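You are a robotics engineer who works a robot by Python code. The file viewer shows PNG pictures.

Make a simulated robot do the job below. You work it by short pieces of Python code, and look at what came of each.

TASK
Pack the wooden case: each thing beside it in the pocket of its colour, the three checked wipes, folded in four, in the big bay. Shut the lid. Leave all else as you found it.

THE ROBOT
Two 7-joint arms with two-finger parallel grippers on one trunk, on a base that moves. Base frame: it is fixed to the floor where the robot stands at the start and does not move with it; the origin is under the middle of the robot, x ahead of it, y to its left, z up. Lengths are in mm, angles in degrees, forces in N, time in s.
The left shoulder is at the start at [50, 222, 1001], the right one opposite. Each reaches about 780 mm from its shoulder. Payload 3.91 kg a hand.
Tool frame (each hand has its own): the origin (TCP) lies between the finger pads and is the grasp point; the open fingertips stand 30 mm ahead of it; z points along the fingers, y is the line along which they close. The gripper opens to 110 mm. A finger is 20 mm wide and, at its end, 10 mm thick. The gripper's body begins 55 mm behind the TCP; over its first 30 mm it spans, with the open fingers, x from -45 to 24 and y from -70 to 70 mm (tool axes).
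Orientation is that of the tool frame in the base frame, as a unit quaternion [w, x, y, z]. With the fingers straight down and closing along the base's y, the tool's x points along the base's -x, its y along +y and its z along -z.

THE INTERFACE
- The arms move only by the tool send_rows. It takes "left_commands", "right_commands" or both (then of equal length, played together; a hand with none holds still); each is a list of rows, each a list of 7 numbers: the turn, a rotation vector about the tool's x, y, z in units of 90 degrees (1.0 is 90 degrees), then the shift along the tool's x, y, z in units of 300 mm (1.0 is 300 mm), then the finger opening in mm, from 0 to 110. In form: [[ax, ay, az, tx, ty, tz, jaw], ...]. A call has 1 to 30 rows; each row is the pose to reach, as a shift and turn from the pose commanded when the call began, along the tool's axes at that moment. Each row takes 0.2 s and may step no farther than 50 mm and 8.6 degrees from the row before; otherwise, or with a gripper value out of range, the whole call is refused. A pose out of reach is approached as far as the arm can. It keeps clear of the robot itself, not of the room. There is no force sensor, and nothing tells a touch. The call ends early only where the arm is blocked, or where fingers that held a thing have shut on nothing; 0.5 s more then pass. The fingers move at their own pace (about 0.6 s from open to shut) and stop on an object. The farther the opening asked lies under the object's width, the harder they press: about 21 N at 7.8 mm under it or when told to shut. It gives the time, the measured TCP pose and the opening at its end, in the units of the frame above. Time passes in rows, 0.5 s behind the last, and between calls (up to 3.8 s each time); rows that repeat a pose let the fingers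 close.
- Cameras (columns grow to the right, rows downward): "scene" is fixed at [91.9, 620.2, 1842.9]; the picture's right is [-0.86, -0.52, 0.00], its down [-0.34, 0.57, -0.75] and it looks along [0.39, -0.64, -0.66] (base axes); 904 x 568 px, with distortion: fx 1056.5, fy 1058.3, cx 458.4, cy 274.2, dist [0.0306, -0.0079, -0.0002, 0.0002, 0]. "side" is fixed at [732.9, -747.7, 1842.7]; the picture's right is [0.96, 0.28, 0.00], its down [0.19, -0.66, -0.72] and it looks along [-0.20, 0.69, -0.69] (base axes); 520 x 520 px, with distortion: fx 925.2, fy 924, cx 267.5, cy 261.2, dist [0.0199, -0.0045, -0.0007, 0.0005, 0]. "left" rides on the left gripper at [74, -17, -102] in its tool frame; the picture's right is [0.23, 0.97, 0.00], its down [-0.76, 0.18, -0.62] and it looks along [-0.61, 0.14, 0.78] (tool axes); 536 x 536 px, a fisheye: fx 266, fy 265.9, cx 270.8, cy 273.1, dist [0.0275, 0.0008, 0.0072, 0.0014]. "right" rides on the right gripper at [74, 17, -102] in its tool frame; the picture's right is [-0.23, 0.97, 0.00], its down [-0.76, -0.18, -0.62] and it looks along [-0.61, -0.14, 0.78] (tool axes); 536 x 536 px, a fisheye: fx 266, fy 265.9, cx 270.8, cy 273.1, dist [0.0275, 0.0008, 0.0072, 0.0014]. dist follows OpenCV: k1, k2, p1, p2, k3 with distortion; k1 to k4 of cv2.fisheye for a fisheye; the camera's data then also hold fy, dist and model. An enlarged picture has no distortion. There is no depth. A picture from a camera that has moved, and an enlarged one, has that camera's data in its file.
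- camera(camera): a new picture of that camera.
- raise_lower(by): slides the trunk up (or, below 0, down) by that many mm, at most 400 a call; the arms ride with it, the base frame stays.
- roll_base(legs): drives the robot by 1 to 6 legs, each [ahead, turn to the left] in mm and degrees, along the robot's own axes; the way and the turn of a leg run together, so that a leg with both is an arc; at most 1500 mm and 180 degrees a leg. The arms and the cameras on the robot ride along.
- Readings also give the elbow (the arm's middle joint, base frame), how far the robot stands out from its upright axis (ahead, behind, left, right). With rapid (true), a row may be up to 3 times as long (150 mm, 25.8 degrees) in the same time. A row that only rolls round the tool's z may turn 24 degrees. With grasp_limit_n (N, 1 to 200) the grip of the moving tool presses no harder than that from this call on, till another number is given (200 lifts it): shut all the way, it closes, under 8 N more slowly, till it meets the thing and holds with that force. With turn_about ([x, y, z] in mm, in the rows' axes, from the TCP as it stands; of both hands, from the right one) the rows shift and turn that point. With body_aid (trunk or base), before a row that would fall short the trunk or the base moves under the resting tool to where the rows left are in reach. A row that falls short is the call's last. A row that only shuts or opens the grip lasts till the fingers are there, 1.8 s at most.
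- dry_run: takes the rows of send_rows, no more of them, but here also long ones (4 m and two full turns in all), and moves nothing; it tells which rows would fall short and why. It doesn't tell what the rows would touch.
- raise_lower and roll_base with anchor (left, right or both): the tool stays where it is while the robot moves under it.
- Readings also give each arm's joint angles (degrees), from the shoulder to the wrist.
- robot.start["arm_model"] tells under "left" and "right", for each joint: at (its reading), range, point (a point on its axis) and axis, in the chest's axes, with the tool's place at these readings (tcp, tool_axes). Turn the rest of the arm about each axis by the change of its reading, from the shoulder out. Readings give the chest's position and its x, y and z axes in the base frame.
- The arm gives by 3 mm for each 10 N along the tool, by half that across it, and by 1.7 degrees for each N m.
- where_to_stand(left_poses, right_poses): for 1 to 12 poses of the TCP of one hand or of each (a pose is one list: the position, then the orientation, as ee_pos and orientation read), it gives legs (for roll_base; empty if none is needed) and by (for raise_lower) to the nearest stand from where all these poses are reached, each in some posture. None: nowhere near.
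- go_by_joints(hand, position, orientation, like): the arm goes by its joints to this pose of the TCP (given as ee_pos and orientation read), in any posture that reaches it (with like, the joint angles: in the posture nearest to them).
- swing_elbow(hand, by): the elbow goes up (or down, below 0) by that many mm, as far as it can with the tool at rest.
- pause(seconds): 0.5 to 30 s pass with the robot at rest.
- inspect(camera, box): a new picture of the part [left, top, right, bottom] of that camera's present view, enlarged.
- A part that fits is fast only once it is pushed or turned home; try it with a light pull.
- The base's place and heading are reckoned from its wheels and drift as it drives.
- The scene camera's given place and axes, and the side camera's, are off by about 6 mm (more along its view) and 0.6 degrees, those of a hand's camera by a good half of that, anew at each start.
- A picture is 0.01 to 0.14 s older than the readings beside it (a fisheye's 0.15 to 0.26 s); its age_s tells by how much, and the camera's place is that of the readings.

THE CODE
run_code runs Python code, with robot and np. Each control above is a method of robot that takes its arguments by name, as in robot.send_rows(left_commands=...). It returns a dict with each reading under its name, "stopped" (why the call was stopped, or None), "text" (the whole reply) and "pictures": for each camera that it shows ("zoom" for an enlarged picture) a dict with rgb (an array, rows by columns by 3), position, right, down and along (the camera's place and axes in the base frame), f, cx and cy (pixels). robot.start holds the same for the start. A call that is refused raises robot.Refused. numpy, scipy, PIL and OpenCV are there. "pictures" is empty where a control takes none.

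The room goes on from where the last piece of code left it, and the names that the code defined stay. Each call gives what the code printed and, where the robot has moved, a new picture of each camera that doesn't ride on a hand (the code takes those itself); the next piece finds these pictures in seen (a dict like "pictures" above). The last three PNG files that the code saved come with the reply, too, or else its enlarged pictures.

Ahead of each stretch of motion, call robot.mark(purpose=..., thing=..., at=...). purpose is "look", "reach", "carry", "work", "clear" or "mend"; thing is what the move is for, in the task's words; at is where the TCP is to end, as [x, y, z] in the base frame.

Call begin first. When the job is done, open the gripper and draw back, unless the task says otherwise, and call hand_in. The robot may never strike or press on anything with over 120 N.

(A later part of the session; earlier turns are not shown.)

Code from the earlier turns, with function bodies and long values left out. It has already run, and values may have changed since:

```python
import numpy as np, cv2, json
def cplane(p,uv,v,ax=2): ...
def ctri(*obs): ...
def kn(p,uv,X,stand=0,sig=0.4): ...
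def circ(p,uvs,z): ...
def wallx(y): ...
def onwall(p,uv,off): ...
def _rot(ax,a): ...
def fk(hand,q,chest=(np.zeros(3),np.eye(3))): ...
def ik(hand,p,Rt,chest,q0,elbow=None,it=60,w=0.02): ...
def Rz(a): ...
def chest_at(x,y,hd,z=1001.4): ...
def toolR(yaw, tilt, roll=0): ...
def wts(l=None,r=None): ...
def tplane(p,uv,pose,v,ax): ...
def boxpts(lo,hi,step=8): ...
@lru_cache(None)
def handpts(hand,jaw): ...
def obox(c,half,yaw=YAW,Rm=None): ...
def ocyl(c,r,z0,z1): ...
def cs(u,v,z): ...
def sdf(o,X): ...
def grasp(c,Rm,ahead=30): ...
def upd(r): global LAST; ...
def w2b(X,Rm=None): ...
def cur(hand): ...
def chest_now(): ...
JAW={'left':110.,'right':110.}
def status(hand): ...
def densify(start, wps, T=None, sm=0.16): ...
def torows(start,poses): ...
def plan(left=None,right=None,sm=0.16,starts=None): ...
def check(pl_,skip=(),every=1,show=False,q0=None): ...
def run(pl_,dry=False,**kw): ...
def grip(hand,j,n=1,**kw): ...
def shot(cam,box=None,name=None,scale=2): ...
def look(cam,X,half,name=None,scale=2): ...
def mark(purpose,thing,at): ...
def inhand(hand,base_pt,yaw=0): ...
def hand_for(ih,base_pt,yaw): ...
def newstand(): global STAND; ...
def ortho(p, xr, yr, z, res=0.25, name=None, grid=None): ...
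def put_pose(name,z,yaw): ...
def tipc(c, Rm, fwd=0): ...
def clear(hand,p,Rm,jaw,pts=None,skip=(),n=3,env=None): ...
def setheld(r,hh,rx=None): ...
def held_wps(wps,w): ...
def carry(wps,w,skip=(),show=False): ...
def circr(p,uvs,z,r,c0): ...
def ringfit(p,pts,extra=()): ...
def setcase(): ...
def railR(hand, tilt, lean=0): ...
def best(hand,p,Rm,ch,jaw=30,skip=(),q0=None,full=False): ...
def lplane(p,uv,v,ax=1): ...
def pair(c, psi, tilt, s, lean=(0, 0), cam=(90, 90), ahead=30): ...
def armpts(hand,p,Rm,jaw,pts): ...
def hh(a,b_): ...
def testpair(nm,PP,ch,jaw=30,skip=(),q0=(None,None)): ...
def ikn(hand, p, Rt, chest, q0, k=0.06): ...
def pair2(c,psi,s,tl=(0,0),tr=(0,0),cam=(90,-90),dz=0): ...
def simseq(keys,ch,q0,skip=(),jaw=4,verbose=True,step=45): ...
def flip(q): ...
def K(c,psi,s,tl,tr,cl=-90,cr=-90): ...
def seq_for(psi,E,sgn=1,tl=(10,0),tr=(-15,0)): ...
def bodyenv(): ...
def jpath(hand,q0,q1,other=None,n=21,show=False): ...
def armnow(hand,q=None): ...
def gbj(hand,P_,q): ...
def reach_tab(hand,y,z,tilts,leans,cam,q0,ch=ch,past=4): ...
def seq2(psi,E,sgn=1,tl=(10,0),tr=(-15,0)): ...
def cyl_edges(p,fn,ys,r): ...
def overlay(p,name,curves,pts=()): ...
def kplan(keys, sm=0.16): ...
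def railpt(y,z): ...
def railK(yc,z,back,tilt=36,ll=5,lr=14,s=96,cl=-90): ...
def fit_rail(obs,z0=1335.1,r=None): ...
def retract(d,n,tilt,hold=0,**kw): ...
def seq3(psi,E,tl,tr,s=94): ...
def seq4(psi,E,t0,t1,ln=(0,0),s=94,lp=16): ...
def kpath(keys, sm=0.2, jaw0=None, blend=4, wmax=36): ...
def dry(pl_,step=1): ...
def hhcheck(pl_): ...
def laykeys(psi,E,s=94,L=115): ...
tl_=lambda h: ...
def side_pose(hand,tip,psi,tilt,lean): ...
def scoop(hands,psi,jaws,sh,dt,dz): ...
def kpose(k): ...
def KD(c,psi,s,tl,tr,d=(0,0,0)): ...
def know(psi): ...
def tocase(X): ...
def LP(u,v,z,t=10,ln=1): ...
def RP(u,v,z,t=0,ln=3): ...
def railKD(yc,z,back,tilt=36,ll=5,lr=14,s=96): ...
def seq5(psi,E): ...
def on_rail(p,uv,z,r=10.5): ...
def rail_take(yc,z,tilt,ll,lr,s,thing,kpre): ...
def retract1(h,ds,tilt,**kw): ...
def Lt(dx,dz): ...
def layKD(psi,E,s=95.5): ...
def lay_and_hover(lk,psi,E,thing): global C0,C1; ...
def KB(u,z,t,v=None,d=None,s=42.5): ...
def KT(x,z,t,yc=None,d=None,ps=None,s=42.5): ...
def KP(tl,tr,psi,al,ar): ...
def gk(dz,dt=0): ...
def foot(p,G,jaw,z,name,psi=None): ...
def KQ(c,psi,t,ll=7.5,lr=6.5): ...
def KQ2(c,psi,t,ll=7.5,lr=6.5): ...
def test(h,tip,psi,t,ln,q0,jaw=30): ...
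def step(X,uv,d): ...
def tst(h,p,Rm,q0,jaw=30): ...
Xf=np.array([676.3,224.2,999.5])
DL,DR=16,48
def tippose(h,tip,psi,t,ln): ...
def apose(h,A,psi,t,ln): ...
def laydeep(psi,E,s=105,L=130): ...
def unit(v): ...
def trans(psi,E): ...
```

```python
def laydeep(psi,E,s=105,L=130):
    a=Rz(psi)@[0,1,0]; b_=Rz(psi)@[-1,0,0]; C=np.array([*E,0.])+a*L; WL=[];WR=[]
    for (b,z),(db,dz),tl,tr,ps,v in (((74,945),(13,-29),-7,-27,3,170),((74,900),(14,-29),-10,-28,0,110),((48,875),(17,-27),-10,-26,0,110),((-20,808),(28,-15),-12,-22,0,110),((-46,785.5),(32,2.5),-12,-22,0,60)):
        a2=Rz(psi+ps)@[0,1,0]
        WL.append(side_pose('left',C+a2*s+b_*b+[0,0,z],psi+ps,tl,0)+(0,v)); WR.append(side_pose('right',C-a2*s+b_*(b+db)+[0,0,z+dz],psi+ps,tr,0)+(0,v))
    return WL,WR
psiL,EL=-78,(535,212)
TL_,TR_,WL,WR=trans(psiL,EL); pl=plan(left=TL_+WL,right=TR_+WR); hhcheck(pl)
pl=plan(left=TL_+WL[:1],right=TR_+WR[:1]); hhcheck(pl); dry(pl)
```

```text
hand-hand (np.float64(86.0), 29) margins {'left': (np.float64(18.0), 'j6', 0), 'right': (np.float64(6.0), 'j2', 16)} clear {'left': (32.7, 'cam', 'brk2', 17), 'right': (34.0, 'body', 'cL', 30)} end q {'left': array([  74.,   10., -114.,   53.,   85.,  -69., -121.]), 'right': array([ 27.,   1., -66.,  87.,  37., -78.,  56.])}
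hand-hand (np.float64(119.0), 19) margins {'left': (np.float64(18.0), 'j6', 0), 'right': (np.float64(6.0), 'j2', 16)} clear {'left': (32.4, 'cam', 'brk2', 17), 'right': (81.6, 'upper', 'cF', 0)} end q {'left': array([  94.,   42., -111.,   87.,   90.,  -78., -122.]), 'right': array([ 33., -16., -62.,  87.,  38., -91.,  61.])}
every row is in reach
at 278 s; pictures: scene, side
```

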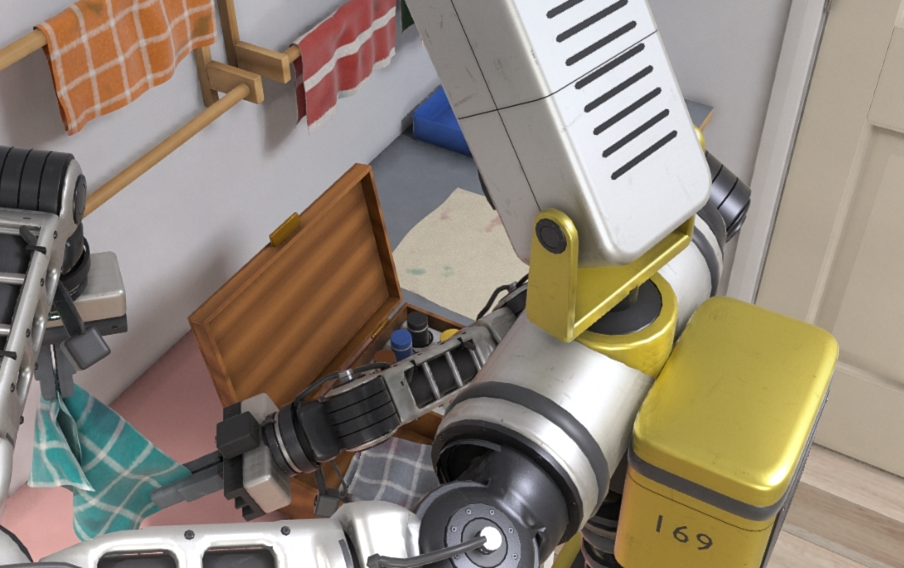

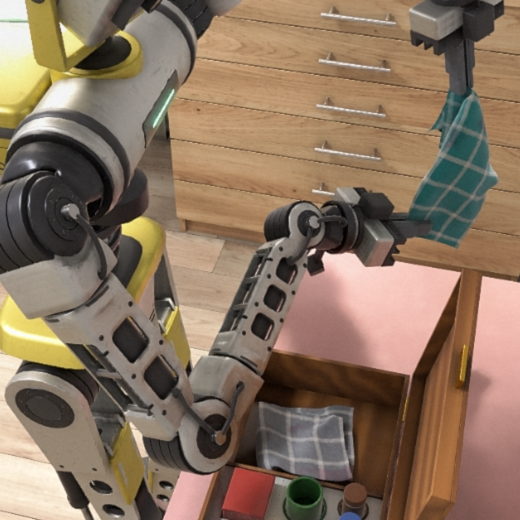

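```python
mark('mend','teal checked wipe',WL[0][0]); r=run(pl); print(r['stopped'])
Cc=(tl_('left')+tl_('right'))/2-[0,0,40]
pL=look('left',Cc+[60,12,0],110,'a.png'); pR=look('right',Cc-[60,12,0],110,'b.png'); pD=look('side',Cc,90,'c.png')
```

```text
left err [-0.   0.4 -0.5] deg [ 0.2  0.1 -0.1]
left p [749.1 335.5 974.3] tip [748.1 339.1 944.5] z [-0.03  0.12 -0.99] y [ 0.26 -0.96 -0.12] grip 2.2 q [88.8, 43.5, -102.7, 87.1, 85.9, -82.5, -122.7] elb [530.0, 486.0, 1230.0] chest [269.0, 61.4, 1239.4] t 282.8
right err [-0.   0.4  0.4] deg [-0.4  0.1  0.1]
right p [546.1 284.2 943.1] tip [542.5 297.1 916.3] z [-0.12  0.43 -0.89] y [-0.23  0.86  0.45] grip 2.3 q [35.0, -15.1, -63.5, 86.9, 40.2, -90.2, 63.2] elb [494.0, -56.0, 1013.0] chest [269.0, 61.4, 1239.4] t 282.8
None
at 285 s; pictures: scene, side, a.png, b.png, c.png
```

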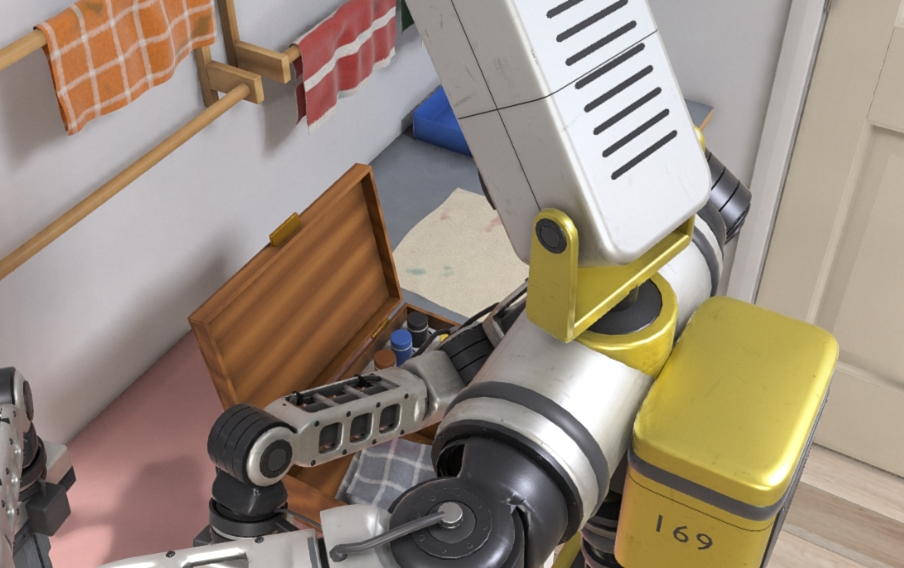

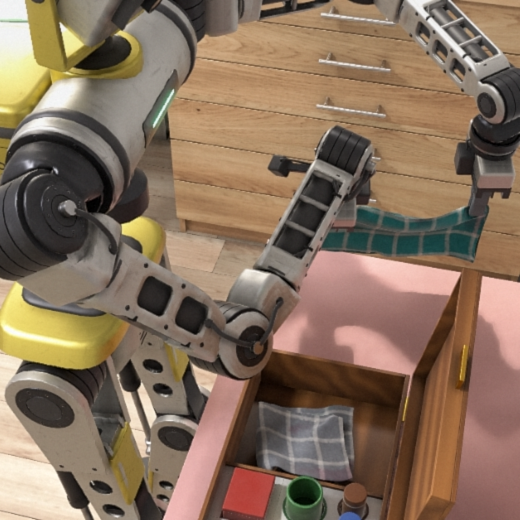

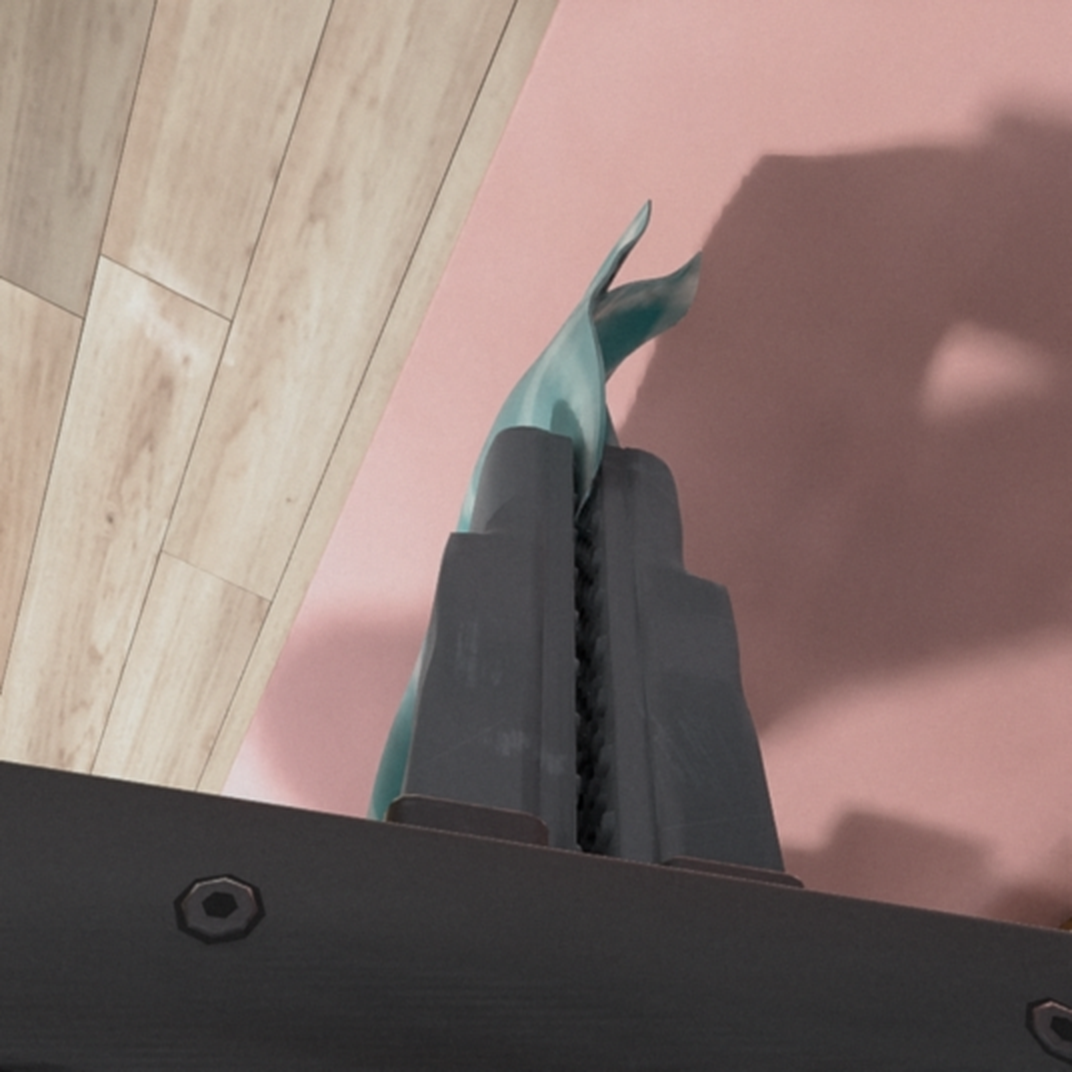

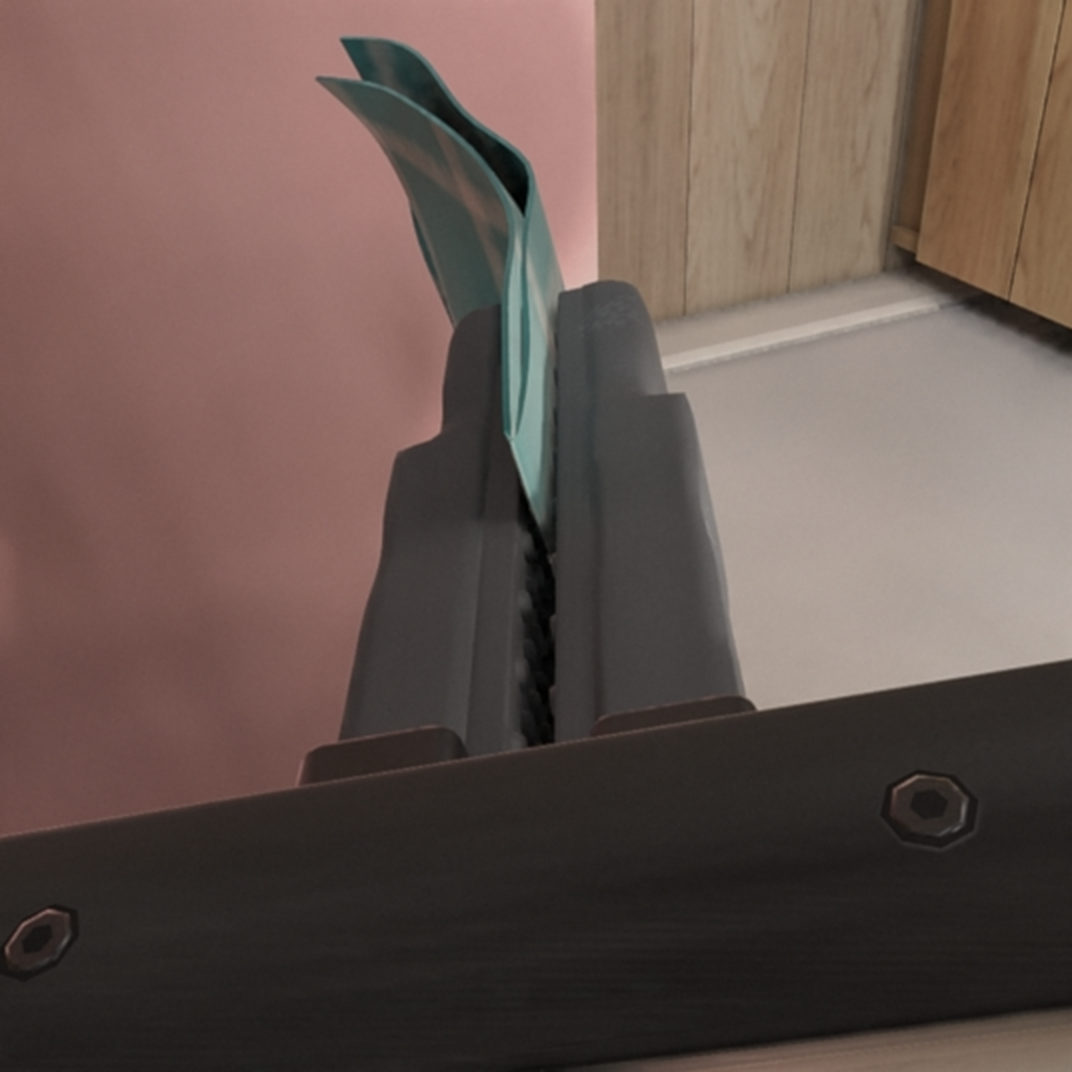

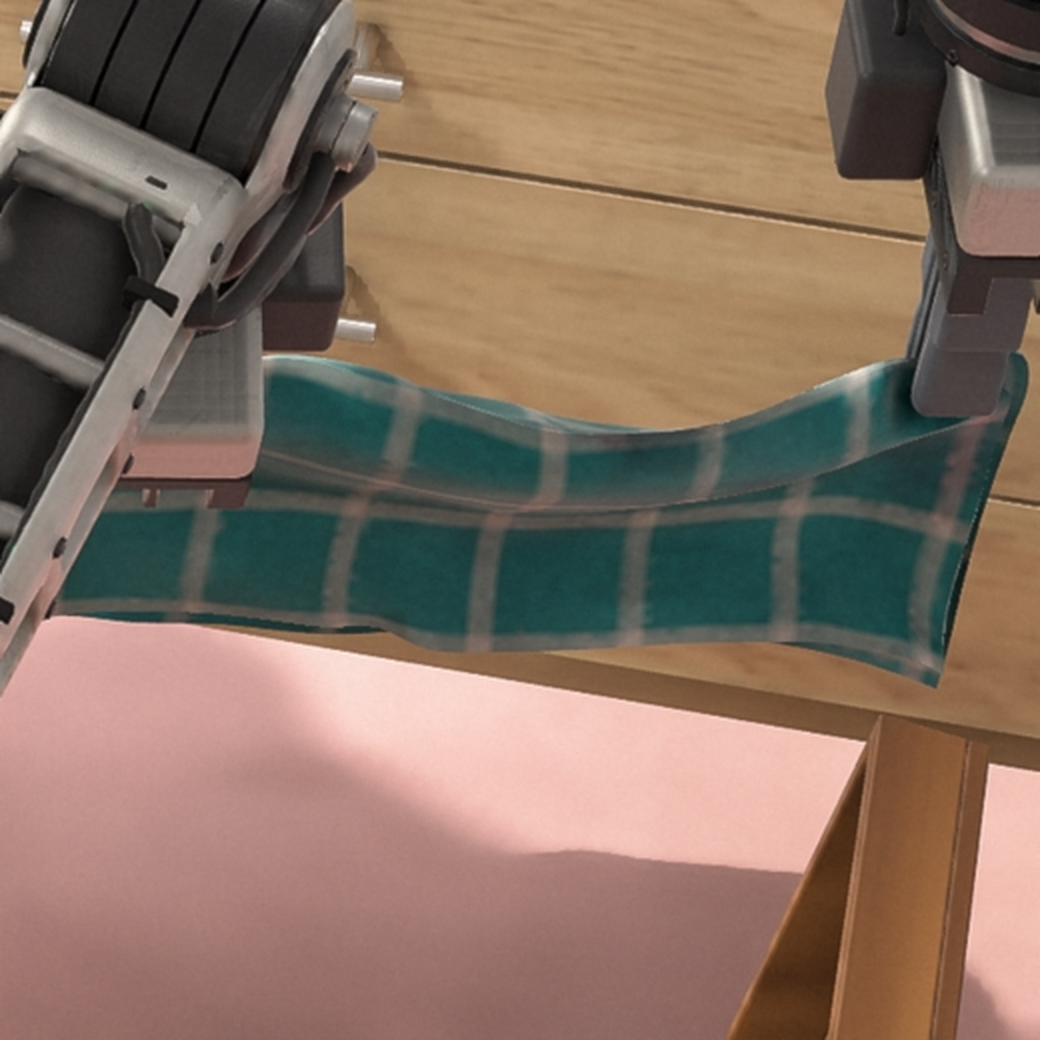

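```python
a_=Rz(psiL)@[0,1,0]; b_=Rz(psiL)@[-1,0,0]; CC=np.array([*EL,0.])+a_*130
def ab(X): X=np.array(X)-CC; return np.array([X@a_,X@b_,X[2]]).round(1)
print('tips',ab(tl_('left')),ab(tl_('right')))
X1=ctri((pL,(700,255)),(pD,(937,687))); print(X1,ab(X1[0]))
for uv in ((648,203),(700,255)): print(uv,[ab(cplane(pL,uv,z)) for z in (835,845,855)])
for uv in ((317,77),(342,39)): print(uv,[ab(cplane(pR,uv,z)) for z in (835,845,855)])
for uv in ((785,632),(632,638),(482,642),(336,620),(195,607)): print(uv,[ab(cplane(pD,uv,z)) for z in (835,845)])
```

```text
tips [104.9  80.  944.5] [-104.9   81.7  916.3]
(array([760.6, 329.9, 850.2]), [0.2, 0.2]) [115.2  68.4 850.2]
(648, 203) [array([117.6,  80.9, 835. ]), array([120.1,  81. , 845. ]), array([122.7,  81.2, 855. ])]
(700, 255) [array([111.1,  67.2, 835. ]), array([113.9,  67.9, 845. ]), array([116.7,  68.6, 855. ])]
(317, 77) [array([-127.9,   79.4,  835. ]), array([-130.2,   77.3,  845. ]), array([-132.5,   75.2,  855. ])]
(342, 39) [array([-132.4,   85.5,  835. ]), array([-134.5,   83.1,  845. ]), array([-136.6,   80.7,  855. ])]
(785, 632) [array([ 79.1, 103.2, 835. ]), array([ 77. ,  92.5, 845. ])]
(632, 638) [array([ 37. ,  97.6, 835. ]), array([ 35.3,  87. , 845. ])]
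(482, 642) [array([ -4.1,  92.9, 835. ]), array([ -5.4,  82.3, 845. ])]
(336, 620) [array([-43.9,  98.6, 835. ]), array([-44.8,  88. , 845. ])]
(195, 607) [array([-82.6, 100.9, 835. ]), array([-83.2,  90.3, 845. ])]
at 285 s; pictures: none, as the robot has not moved
```

```python
def laydeep2(psi,s=106):
    WL=[];WR=[]
    for (b,z),(db,dz),tl,tr,ps,v in (((86,908),(10,-29),-9,-28,1.5,90),((80,886),(13,-29),-11,-28,0.5,70),((52,878),(16,-28),-12,-27,0,90),((22,871),(18,-26),-12,-26,0,100),((-28,812),(27,-17),-12,-22,0,110),((-56,785.5),(32,3),-12,-20,0,60)):
        a2=Rz(psi+ps)@[0,1,0]
        WL.append(side_pose('left',CC+a2*s+b_*b+[0,0,z],psi+ps,tl,3)+(0,v)); WR.append(side_pose('right',CC-a2*s+b_*(b+db)+[0,0,z+dz],psi+ps,tr,5)+(0,v))
    return WL,WR
WL,WR=laydeep2(psiL); pl=plan(left=WL,right=WR); hhcheck(pl); dry(pl)
print('apex gaps',[round(np.linalg.norm(l[0]+l[1][:,2]*(30-DL)-r_[0]-r_[1][:,2]*(30-DR))) for l,r_ in zip(pl[1]['left'],pl[1]['right'])])
```

```text
hand-hand (np.float64(98.0), 15) margins {'left': (np.float64(30.0), 'j2', 14), 'right': (np.float64(9.0), 'j2', 0)} clear {'left': (35.7, 'cam', 'brk2', 0), 'right': (27.0, 'body', 'cL', 16)} end q {'left': array([  70.,    7., -106.,   45.,   83.,  -74., -126.]), 'right': array([ 30.,   5., -74.,  92.,  35., -75.,  65.])}
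every row is in reach
apex gaps [211, 213, 216, 217, 217, 217, 217, 217, 217, 217, 218, 218, 219, 219, 220, 220, 220]
at 285 s; pictures: scene, side
```

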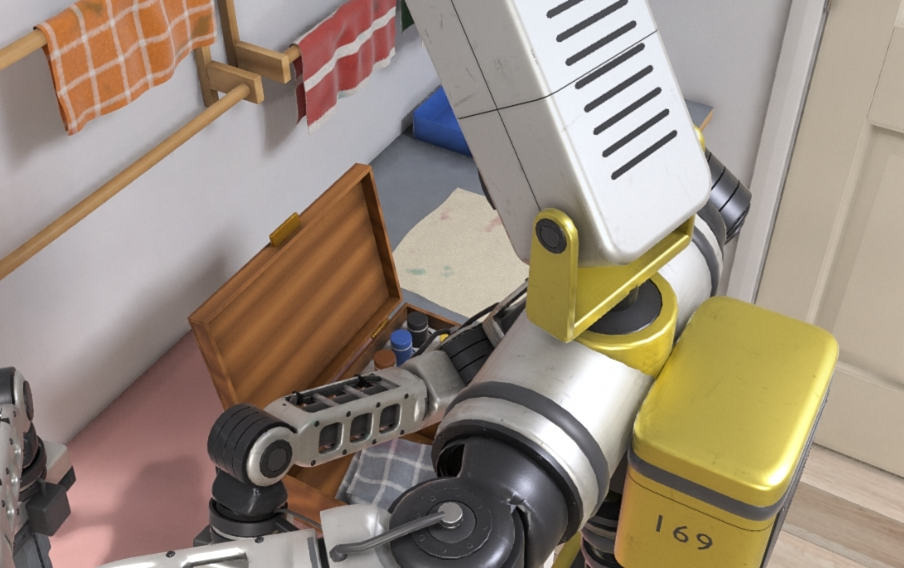

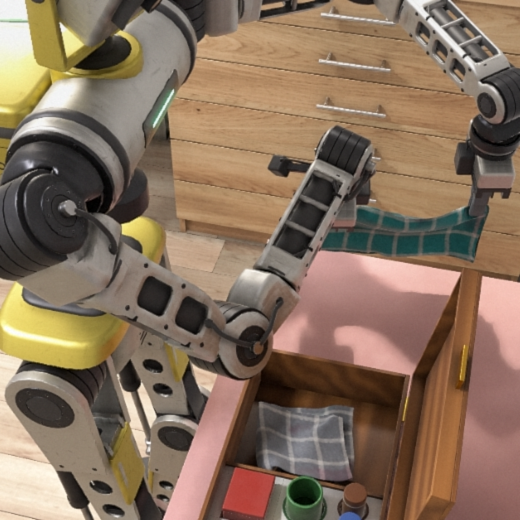

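```python
mark('mend','teal checked wipe',WL[-1][0]); r=run(pl); print(r['stopped'])
pL=look('left',CC+a_*80+[0,0,785],130,'a.png'); pR=look('right',CC-a_*80+[0,0,785],130,'b.png')
```

```text
left err [-0.8  0.3  0.7] deg [-0.5  0.   0.1]
left p [779.6 200.8 815.5] tip [776.7 206.3 786.2] z [-0.1   0.18 -0.98] y [ 0.2  -0.96 -0.2 ] grip 2.2 q [69.6, 7.3, -105.3, 45.5, 82.3, -74.5, -126.3] elb [585.0, 317.0, 1131.0] chest [268.7, 61.5, 1239.9] t 288.8
right err [-0.2  0.5  0.4] deg [0.5 0.3 0.2]
right p [562.8 183.5 817. ] tip [563.  194.3 789. ] z [ 0.01  0.36 -0.93] y [-0.2   0.92  0.35] grip 2.3 q [25.3, 3.7, -68.0, 91.7, 31.4, -77.5, 59.6] elb [463.0, -153.0, 974.0] chest [268.7, 61.5, 1239.9] t 288.8
None
at 289 s; pictures: scene, side, a.png, b.png
```

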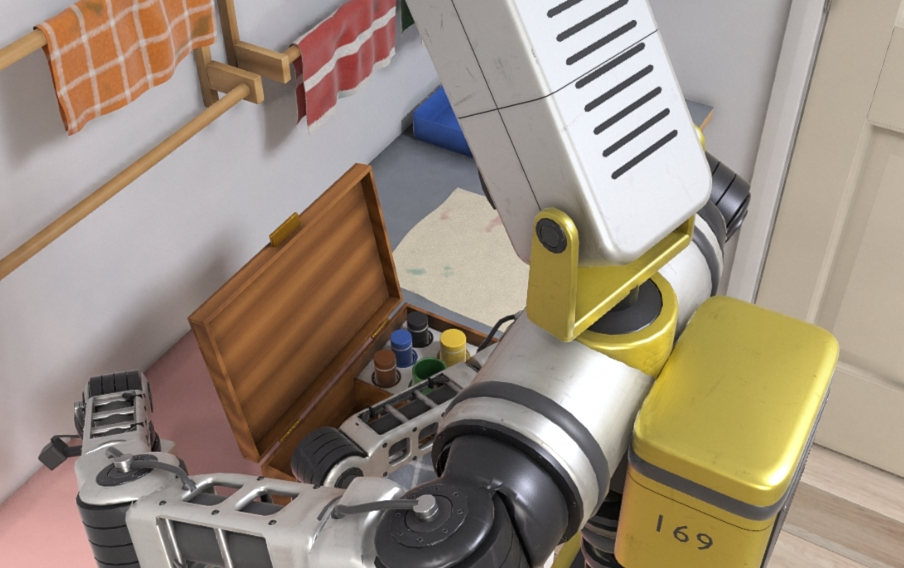

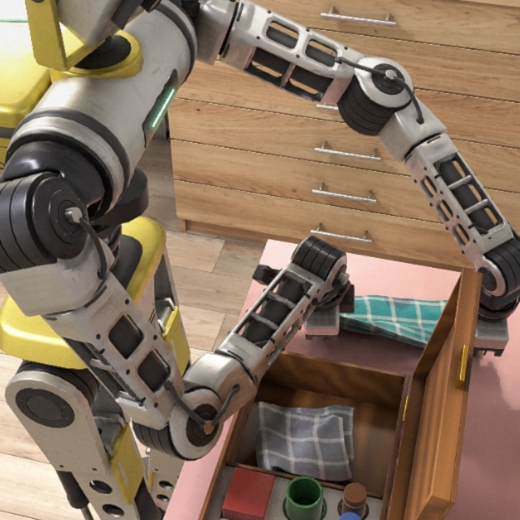

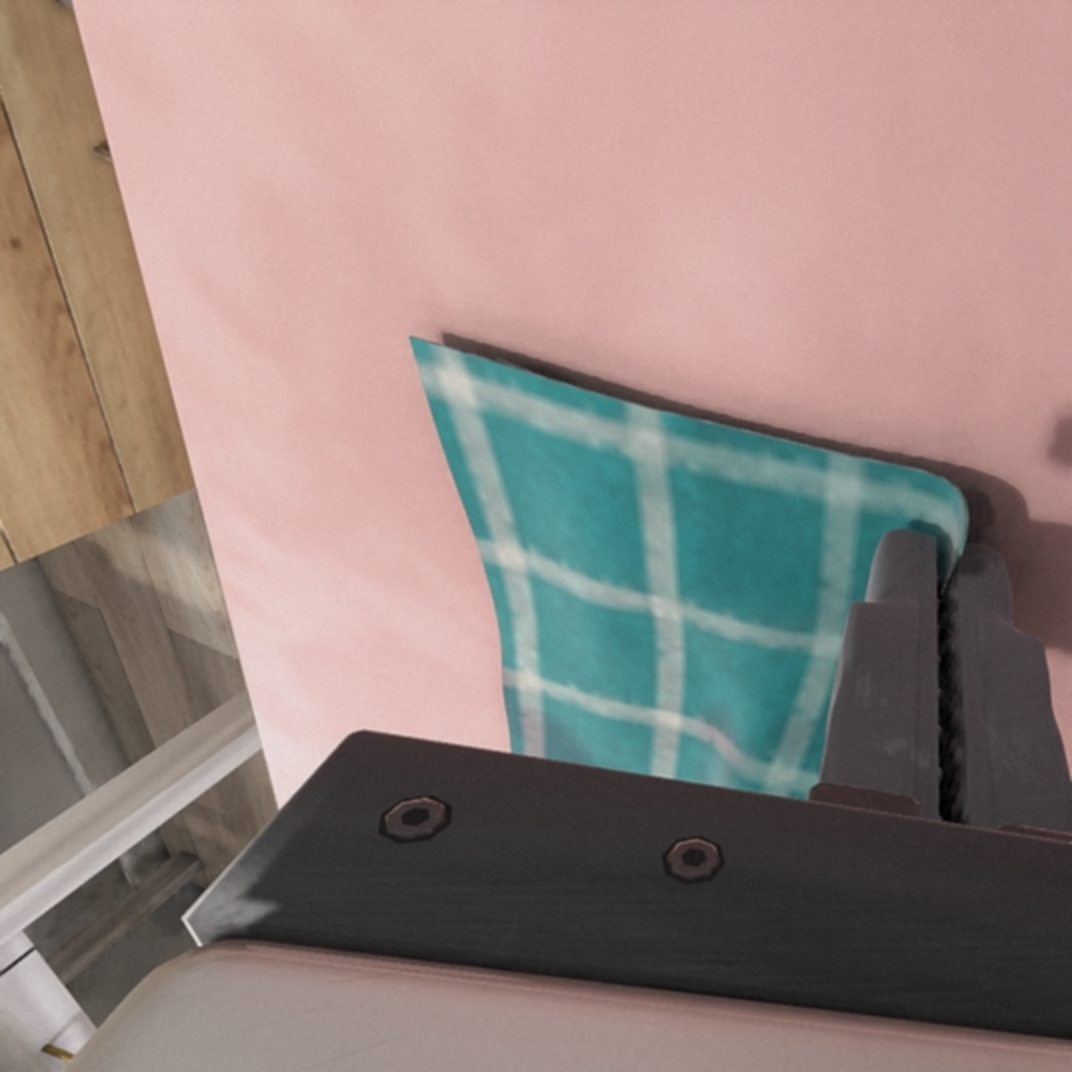

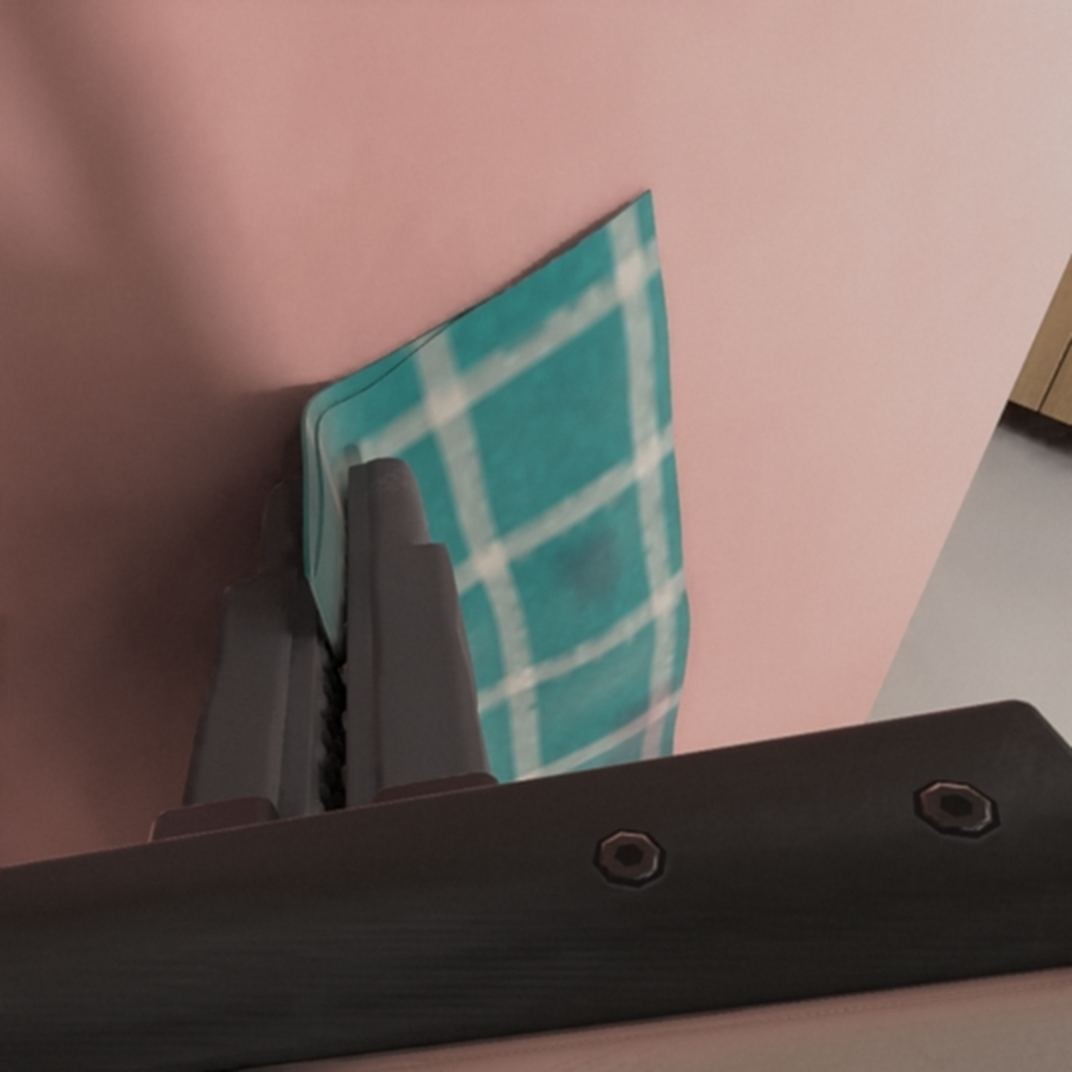

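```python
tl0,tr0=tl_('left'),tl_('right'); zr=cur('right')[1][:,2]; PSI=12; ax_=Rz(PSI)@[1,0,0]; bx_=Rz(PSI)@[0,1,0]
NE=np.array([537,199,0.])
WL=[side_pose('left',tl0+[0,0,3],psiL,-12,3)+(30,8),side_pose('left',tl0+[0,0,22]-b_*4,psiL,-12,3)+(34,60),side_pose('left',tl0+[-12,12,62],psiL+8,-8,4)+(34,150),
    side_pose('left',(660,275,875),-35,0,8)+(32,200),side_pose('left',NE+bx_*46+ax_*10+[0,0,835],PSI,2,7)+(30,170)]
WR=[side_pose('right',tr0+[0,0,6],psiL,-20,5)+(36,15),side_pose('right',tr0+[0,0,6]-zr*25-b_*3,psiL,-20,5)+(44,60),side_pose('right',tr0+[0,0,6]-zr*62-b_*6,psiL+4,-18,5)+(40,130),
    side_pose('right',(555,160,870),-35,-6,6)+(34,200),side_pose('right',NE-bx_*46+ax_*10+[0,0,840],PSI,2,6)+(30,170)]
pl=plan(left=WL,right=WR); hhcheck(pl); dry(pl)
z1=look('left',(775,305,782),40,'a.png')
```

```text
hand-hand (np.float64(24.0), 17) margins {'left': (np.float64(14.0), 'j4', 18), 'right': (np.float64(20.0), 'j6', 10)} clear {'left': (35.3, 'drum', 'lidL', 3), 'right': (27.5, 'body', 'cL', 0)} end q {'left': array([  61.,   58., -104.,  130.,   50.,  -65.,    1.]), 'right': array([ 54.,   5., -91.,  99.,  52., -85.,  -6.])}
every row is in reach
at 289 s; pictures: scene, side, a.png
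```

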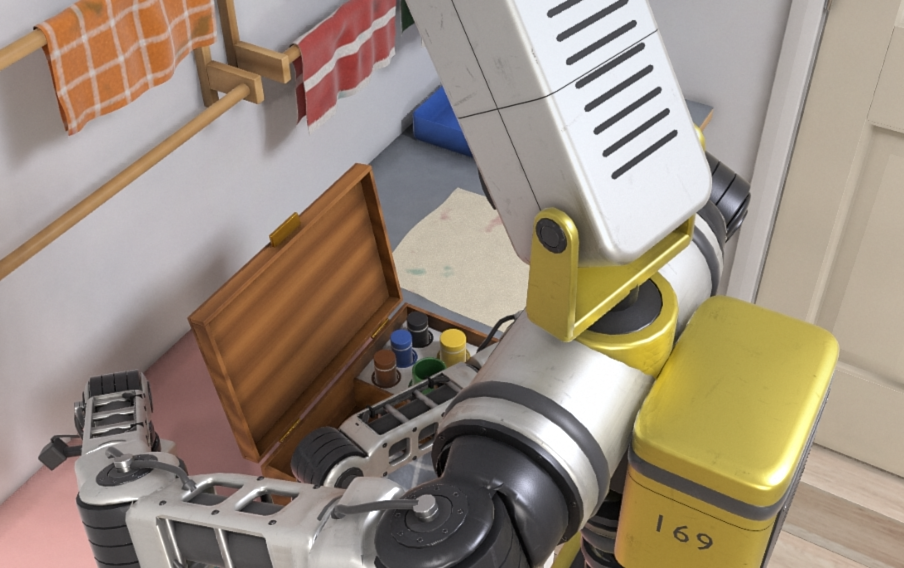

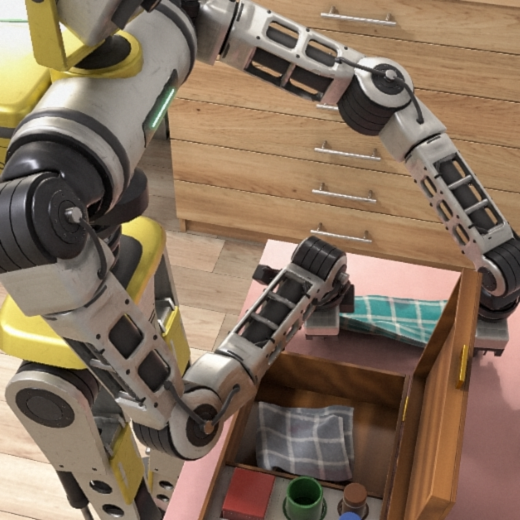

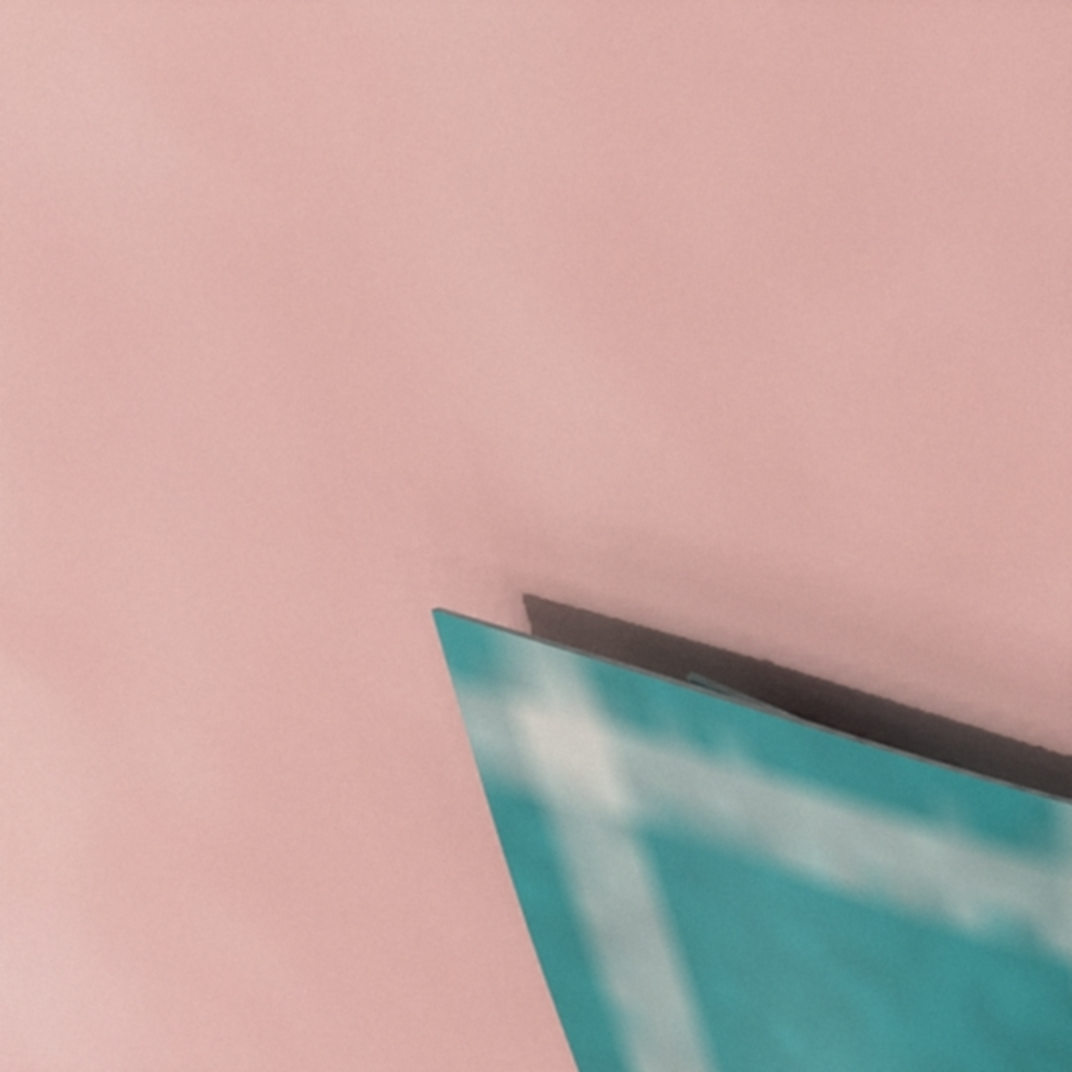

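```python
mark('mend','teal checked wipe',WL[-1][0]-[0,0,55]); r=run(pl); print(r['stopped'])
pL=look('left',(600,230,782),130,'a.png'); pR=look('right',(600,190,782),130,'b.png')
```

```text
left err [0.6 0.1 0. ] deg [ 0.3  0.1 -0.2]
left p [536.  249.6 864.8] tip [537.7 246.4 835. ] z [ 0.06 -0.11 -0.99] y [0.98 0.2  0.03] grip 31.1 q [61.2, 57.7, -103.8, 129.8, 50.0, -65.9, 0.5] elb [450.0, 533.0, 1151.0] chest [268.9, 61.5, 1240.1] t 293.1
right err [ 0.   0.3 -1.1] deg [-0.2 -0.2  0. ]
right p [556.  153.1 868.7] tip [556.5 156.2 838.9] z [ 0.02  0.1  -0.99] y [-0.98 -0.21 -0.04] grip 30.4 q [49.4, 4.7, -87.1, 98.6, 48.6, -88.7, -9.1] elb [556.0, -153.0, 1047.0] chest [268.9, 61.5, 1240.1] t 293.1
None
at 293 s; pictures: scene, side, a.png, b.png
```

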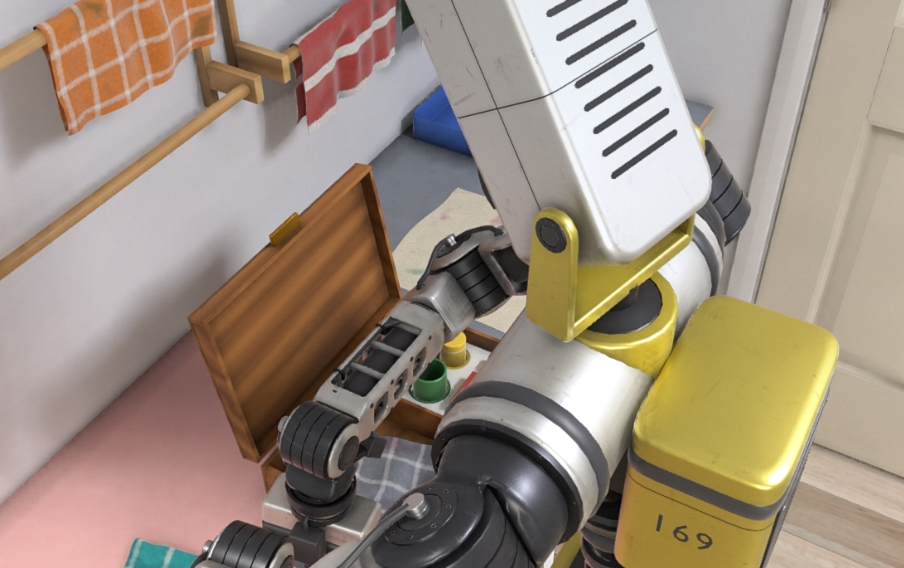

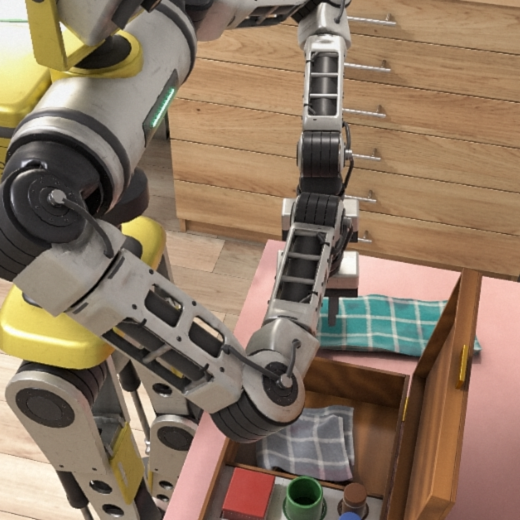

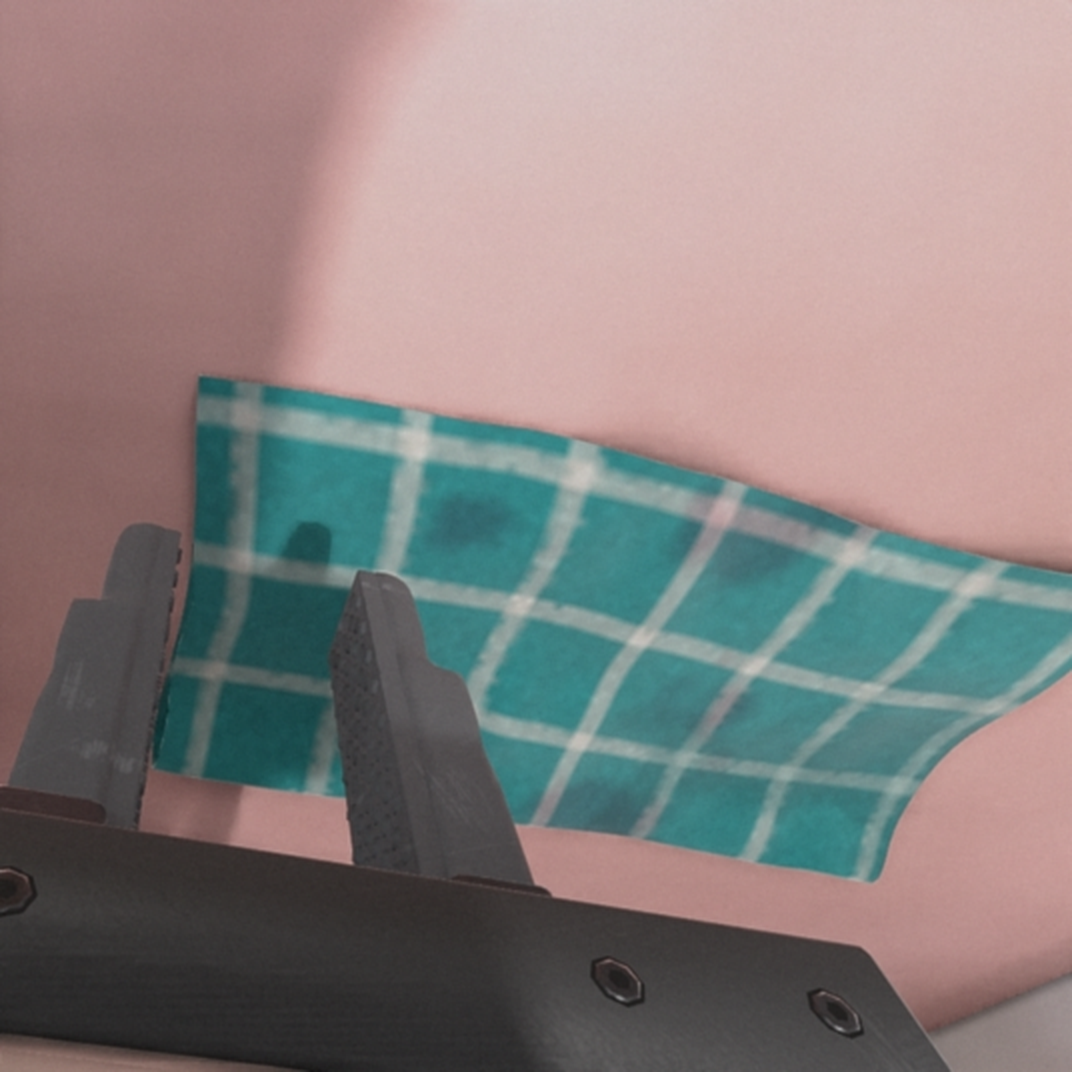

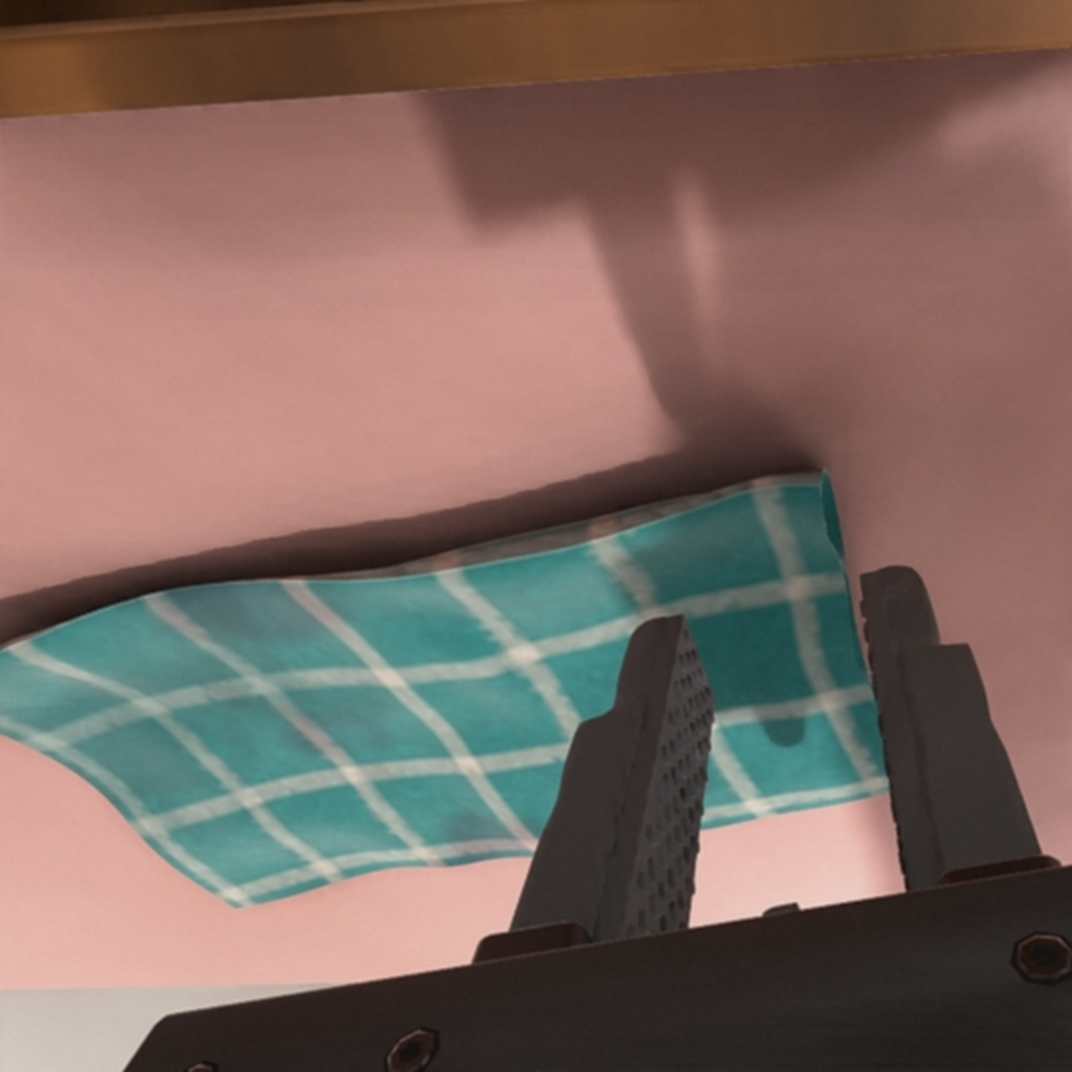

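```python
z1=look('left',(530,235,780),50,'a.png'); z2=look('right',(550,165,785),50,'b.png'); pF=shot('left')
ortho(pF,(500,820),(110,340),781,0.33,'c.png',20)
```

```text
at 293 s; pictures: a.png, b.png, c.png
```

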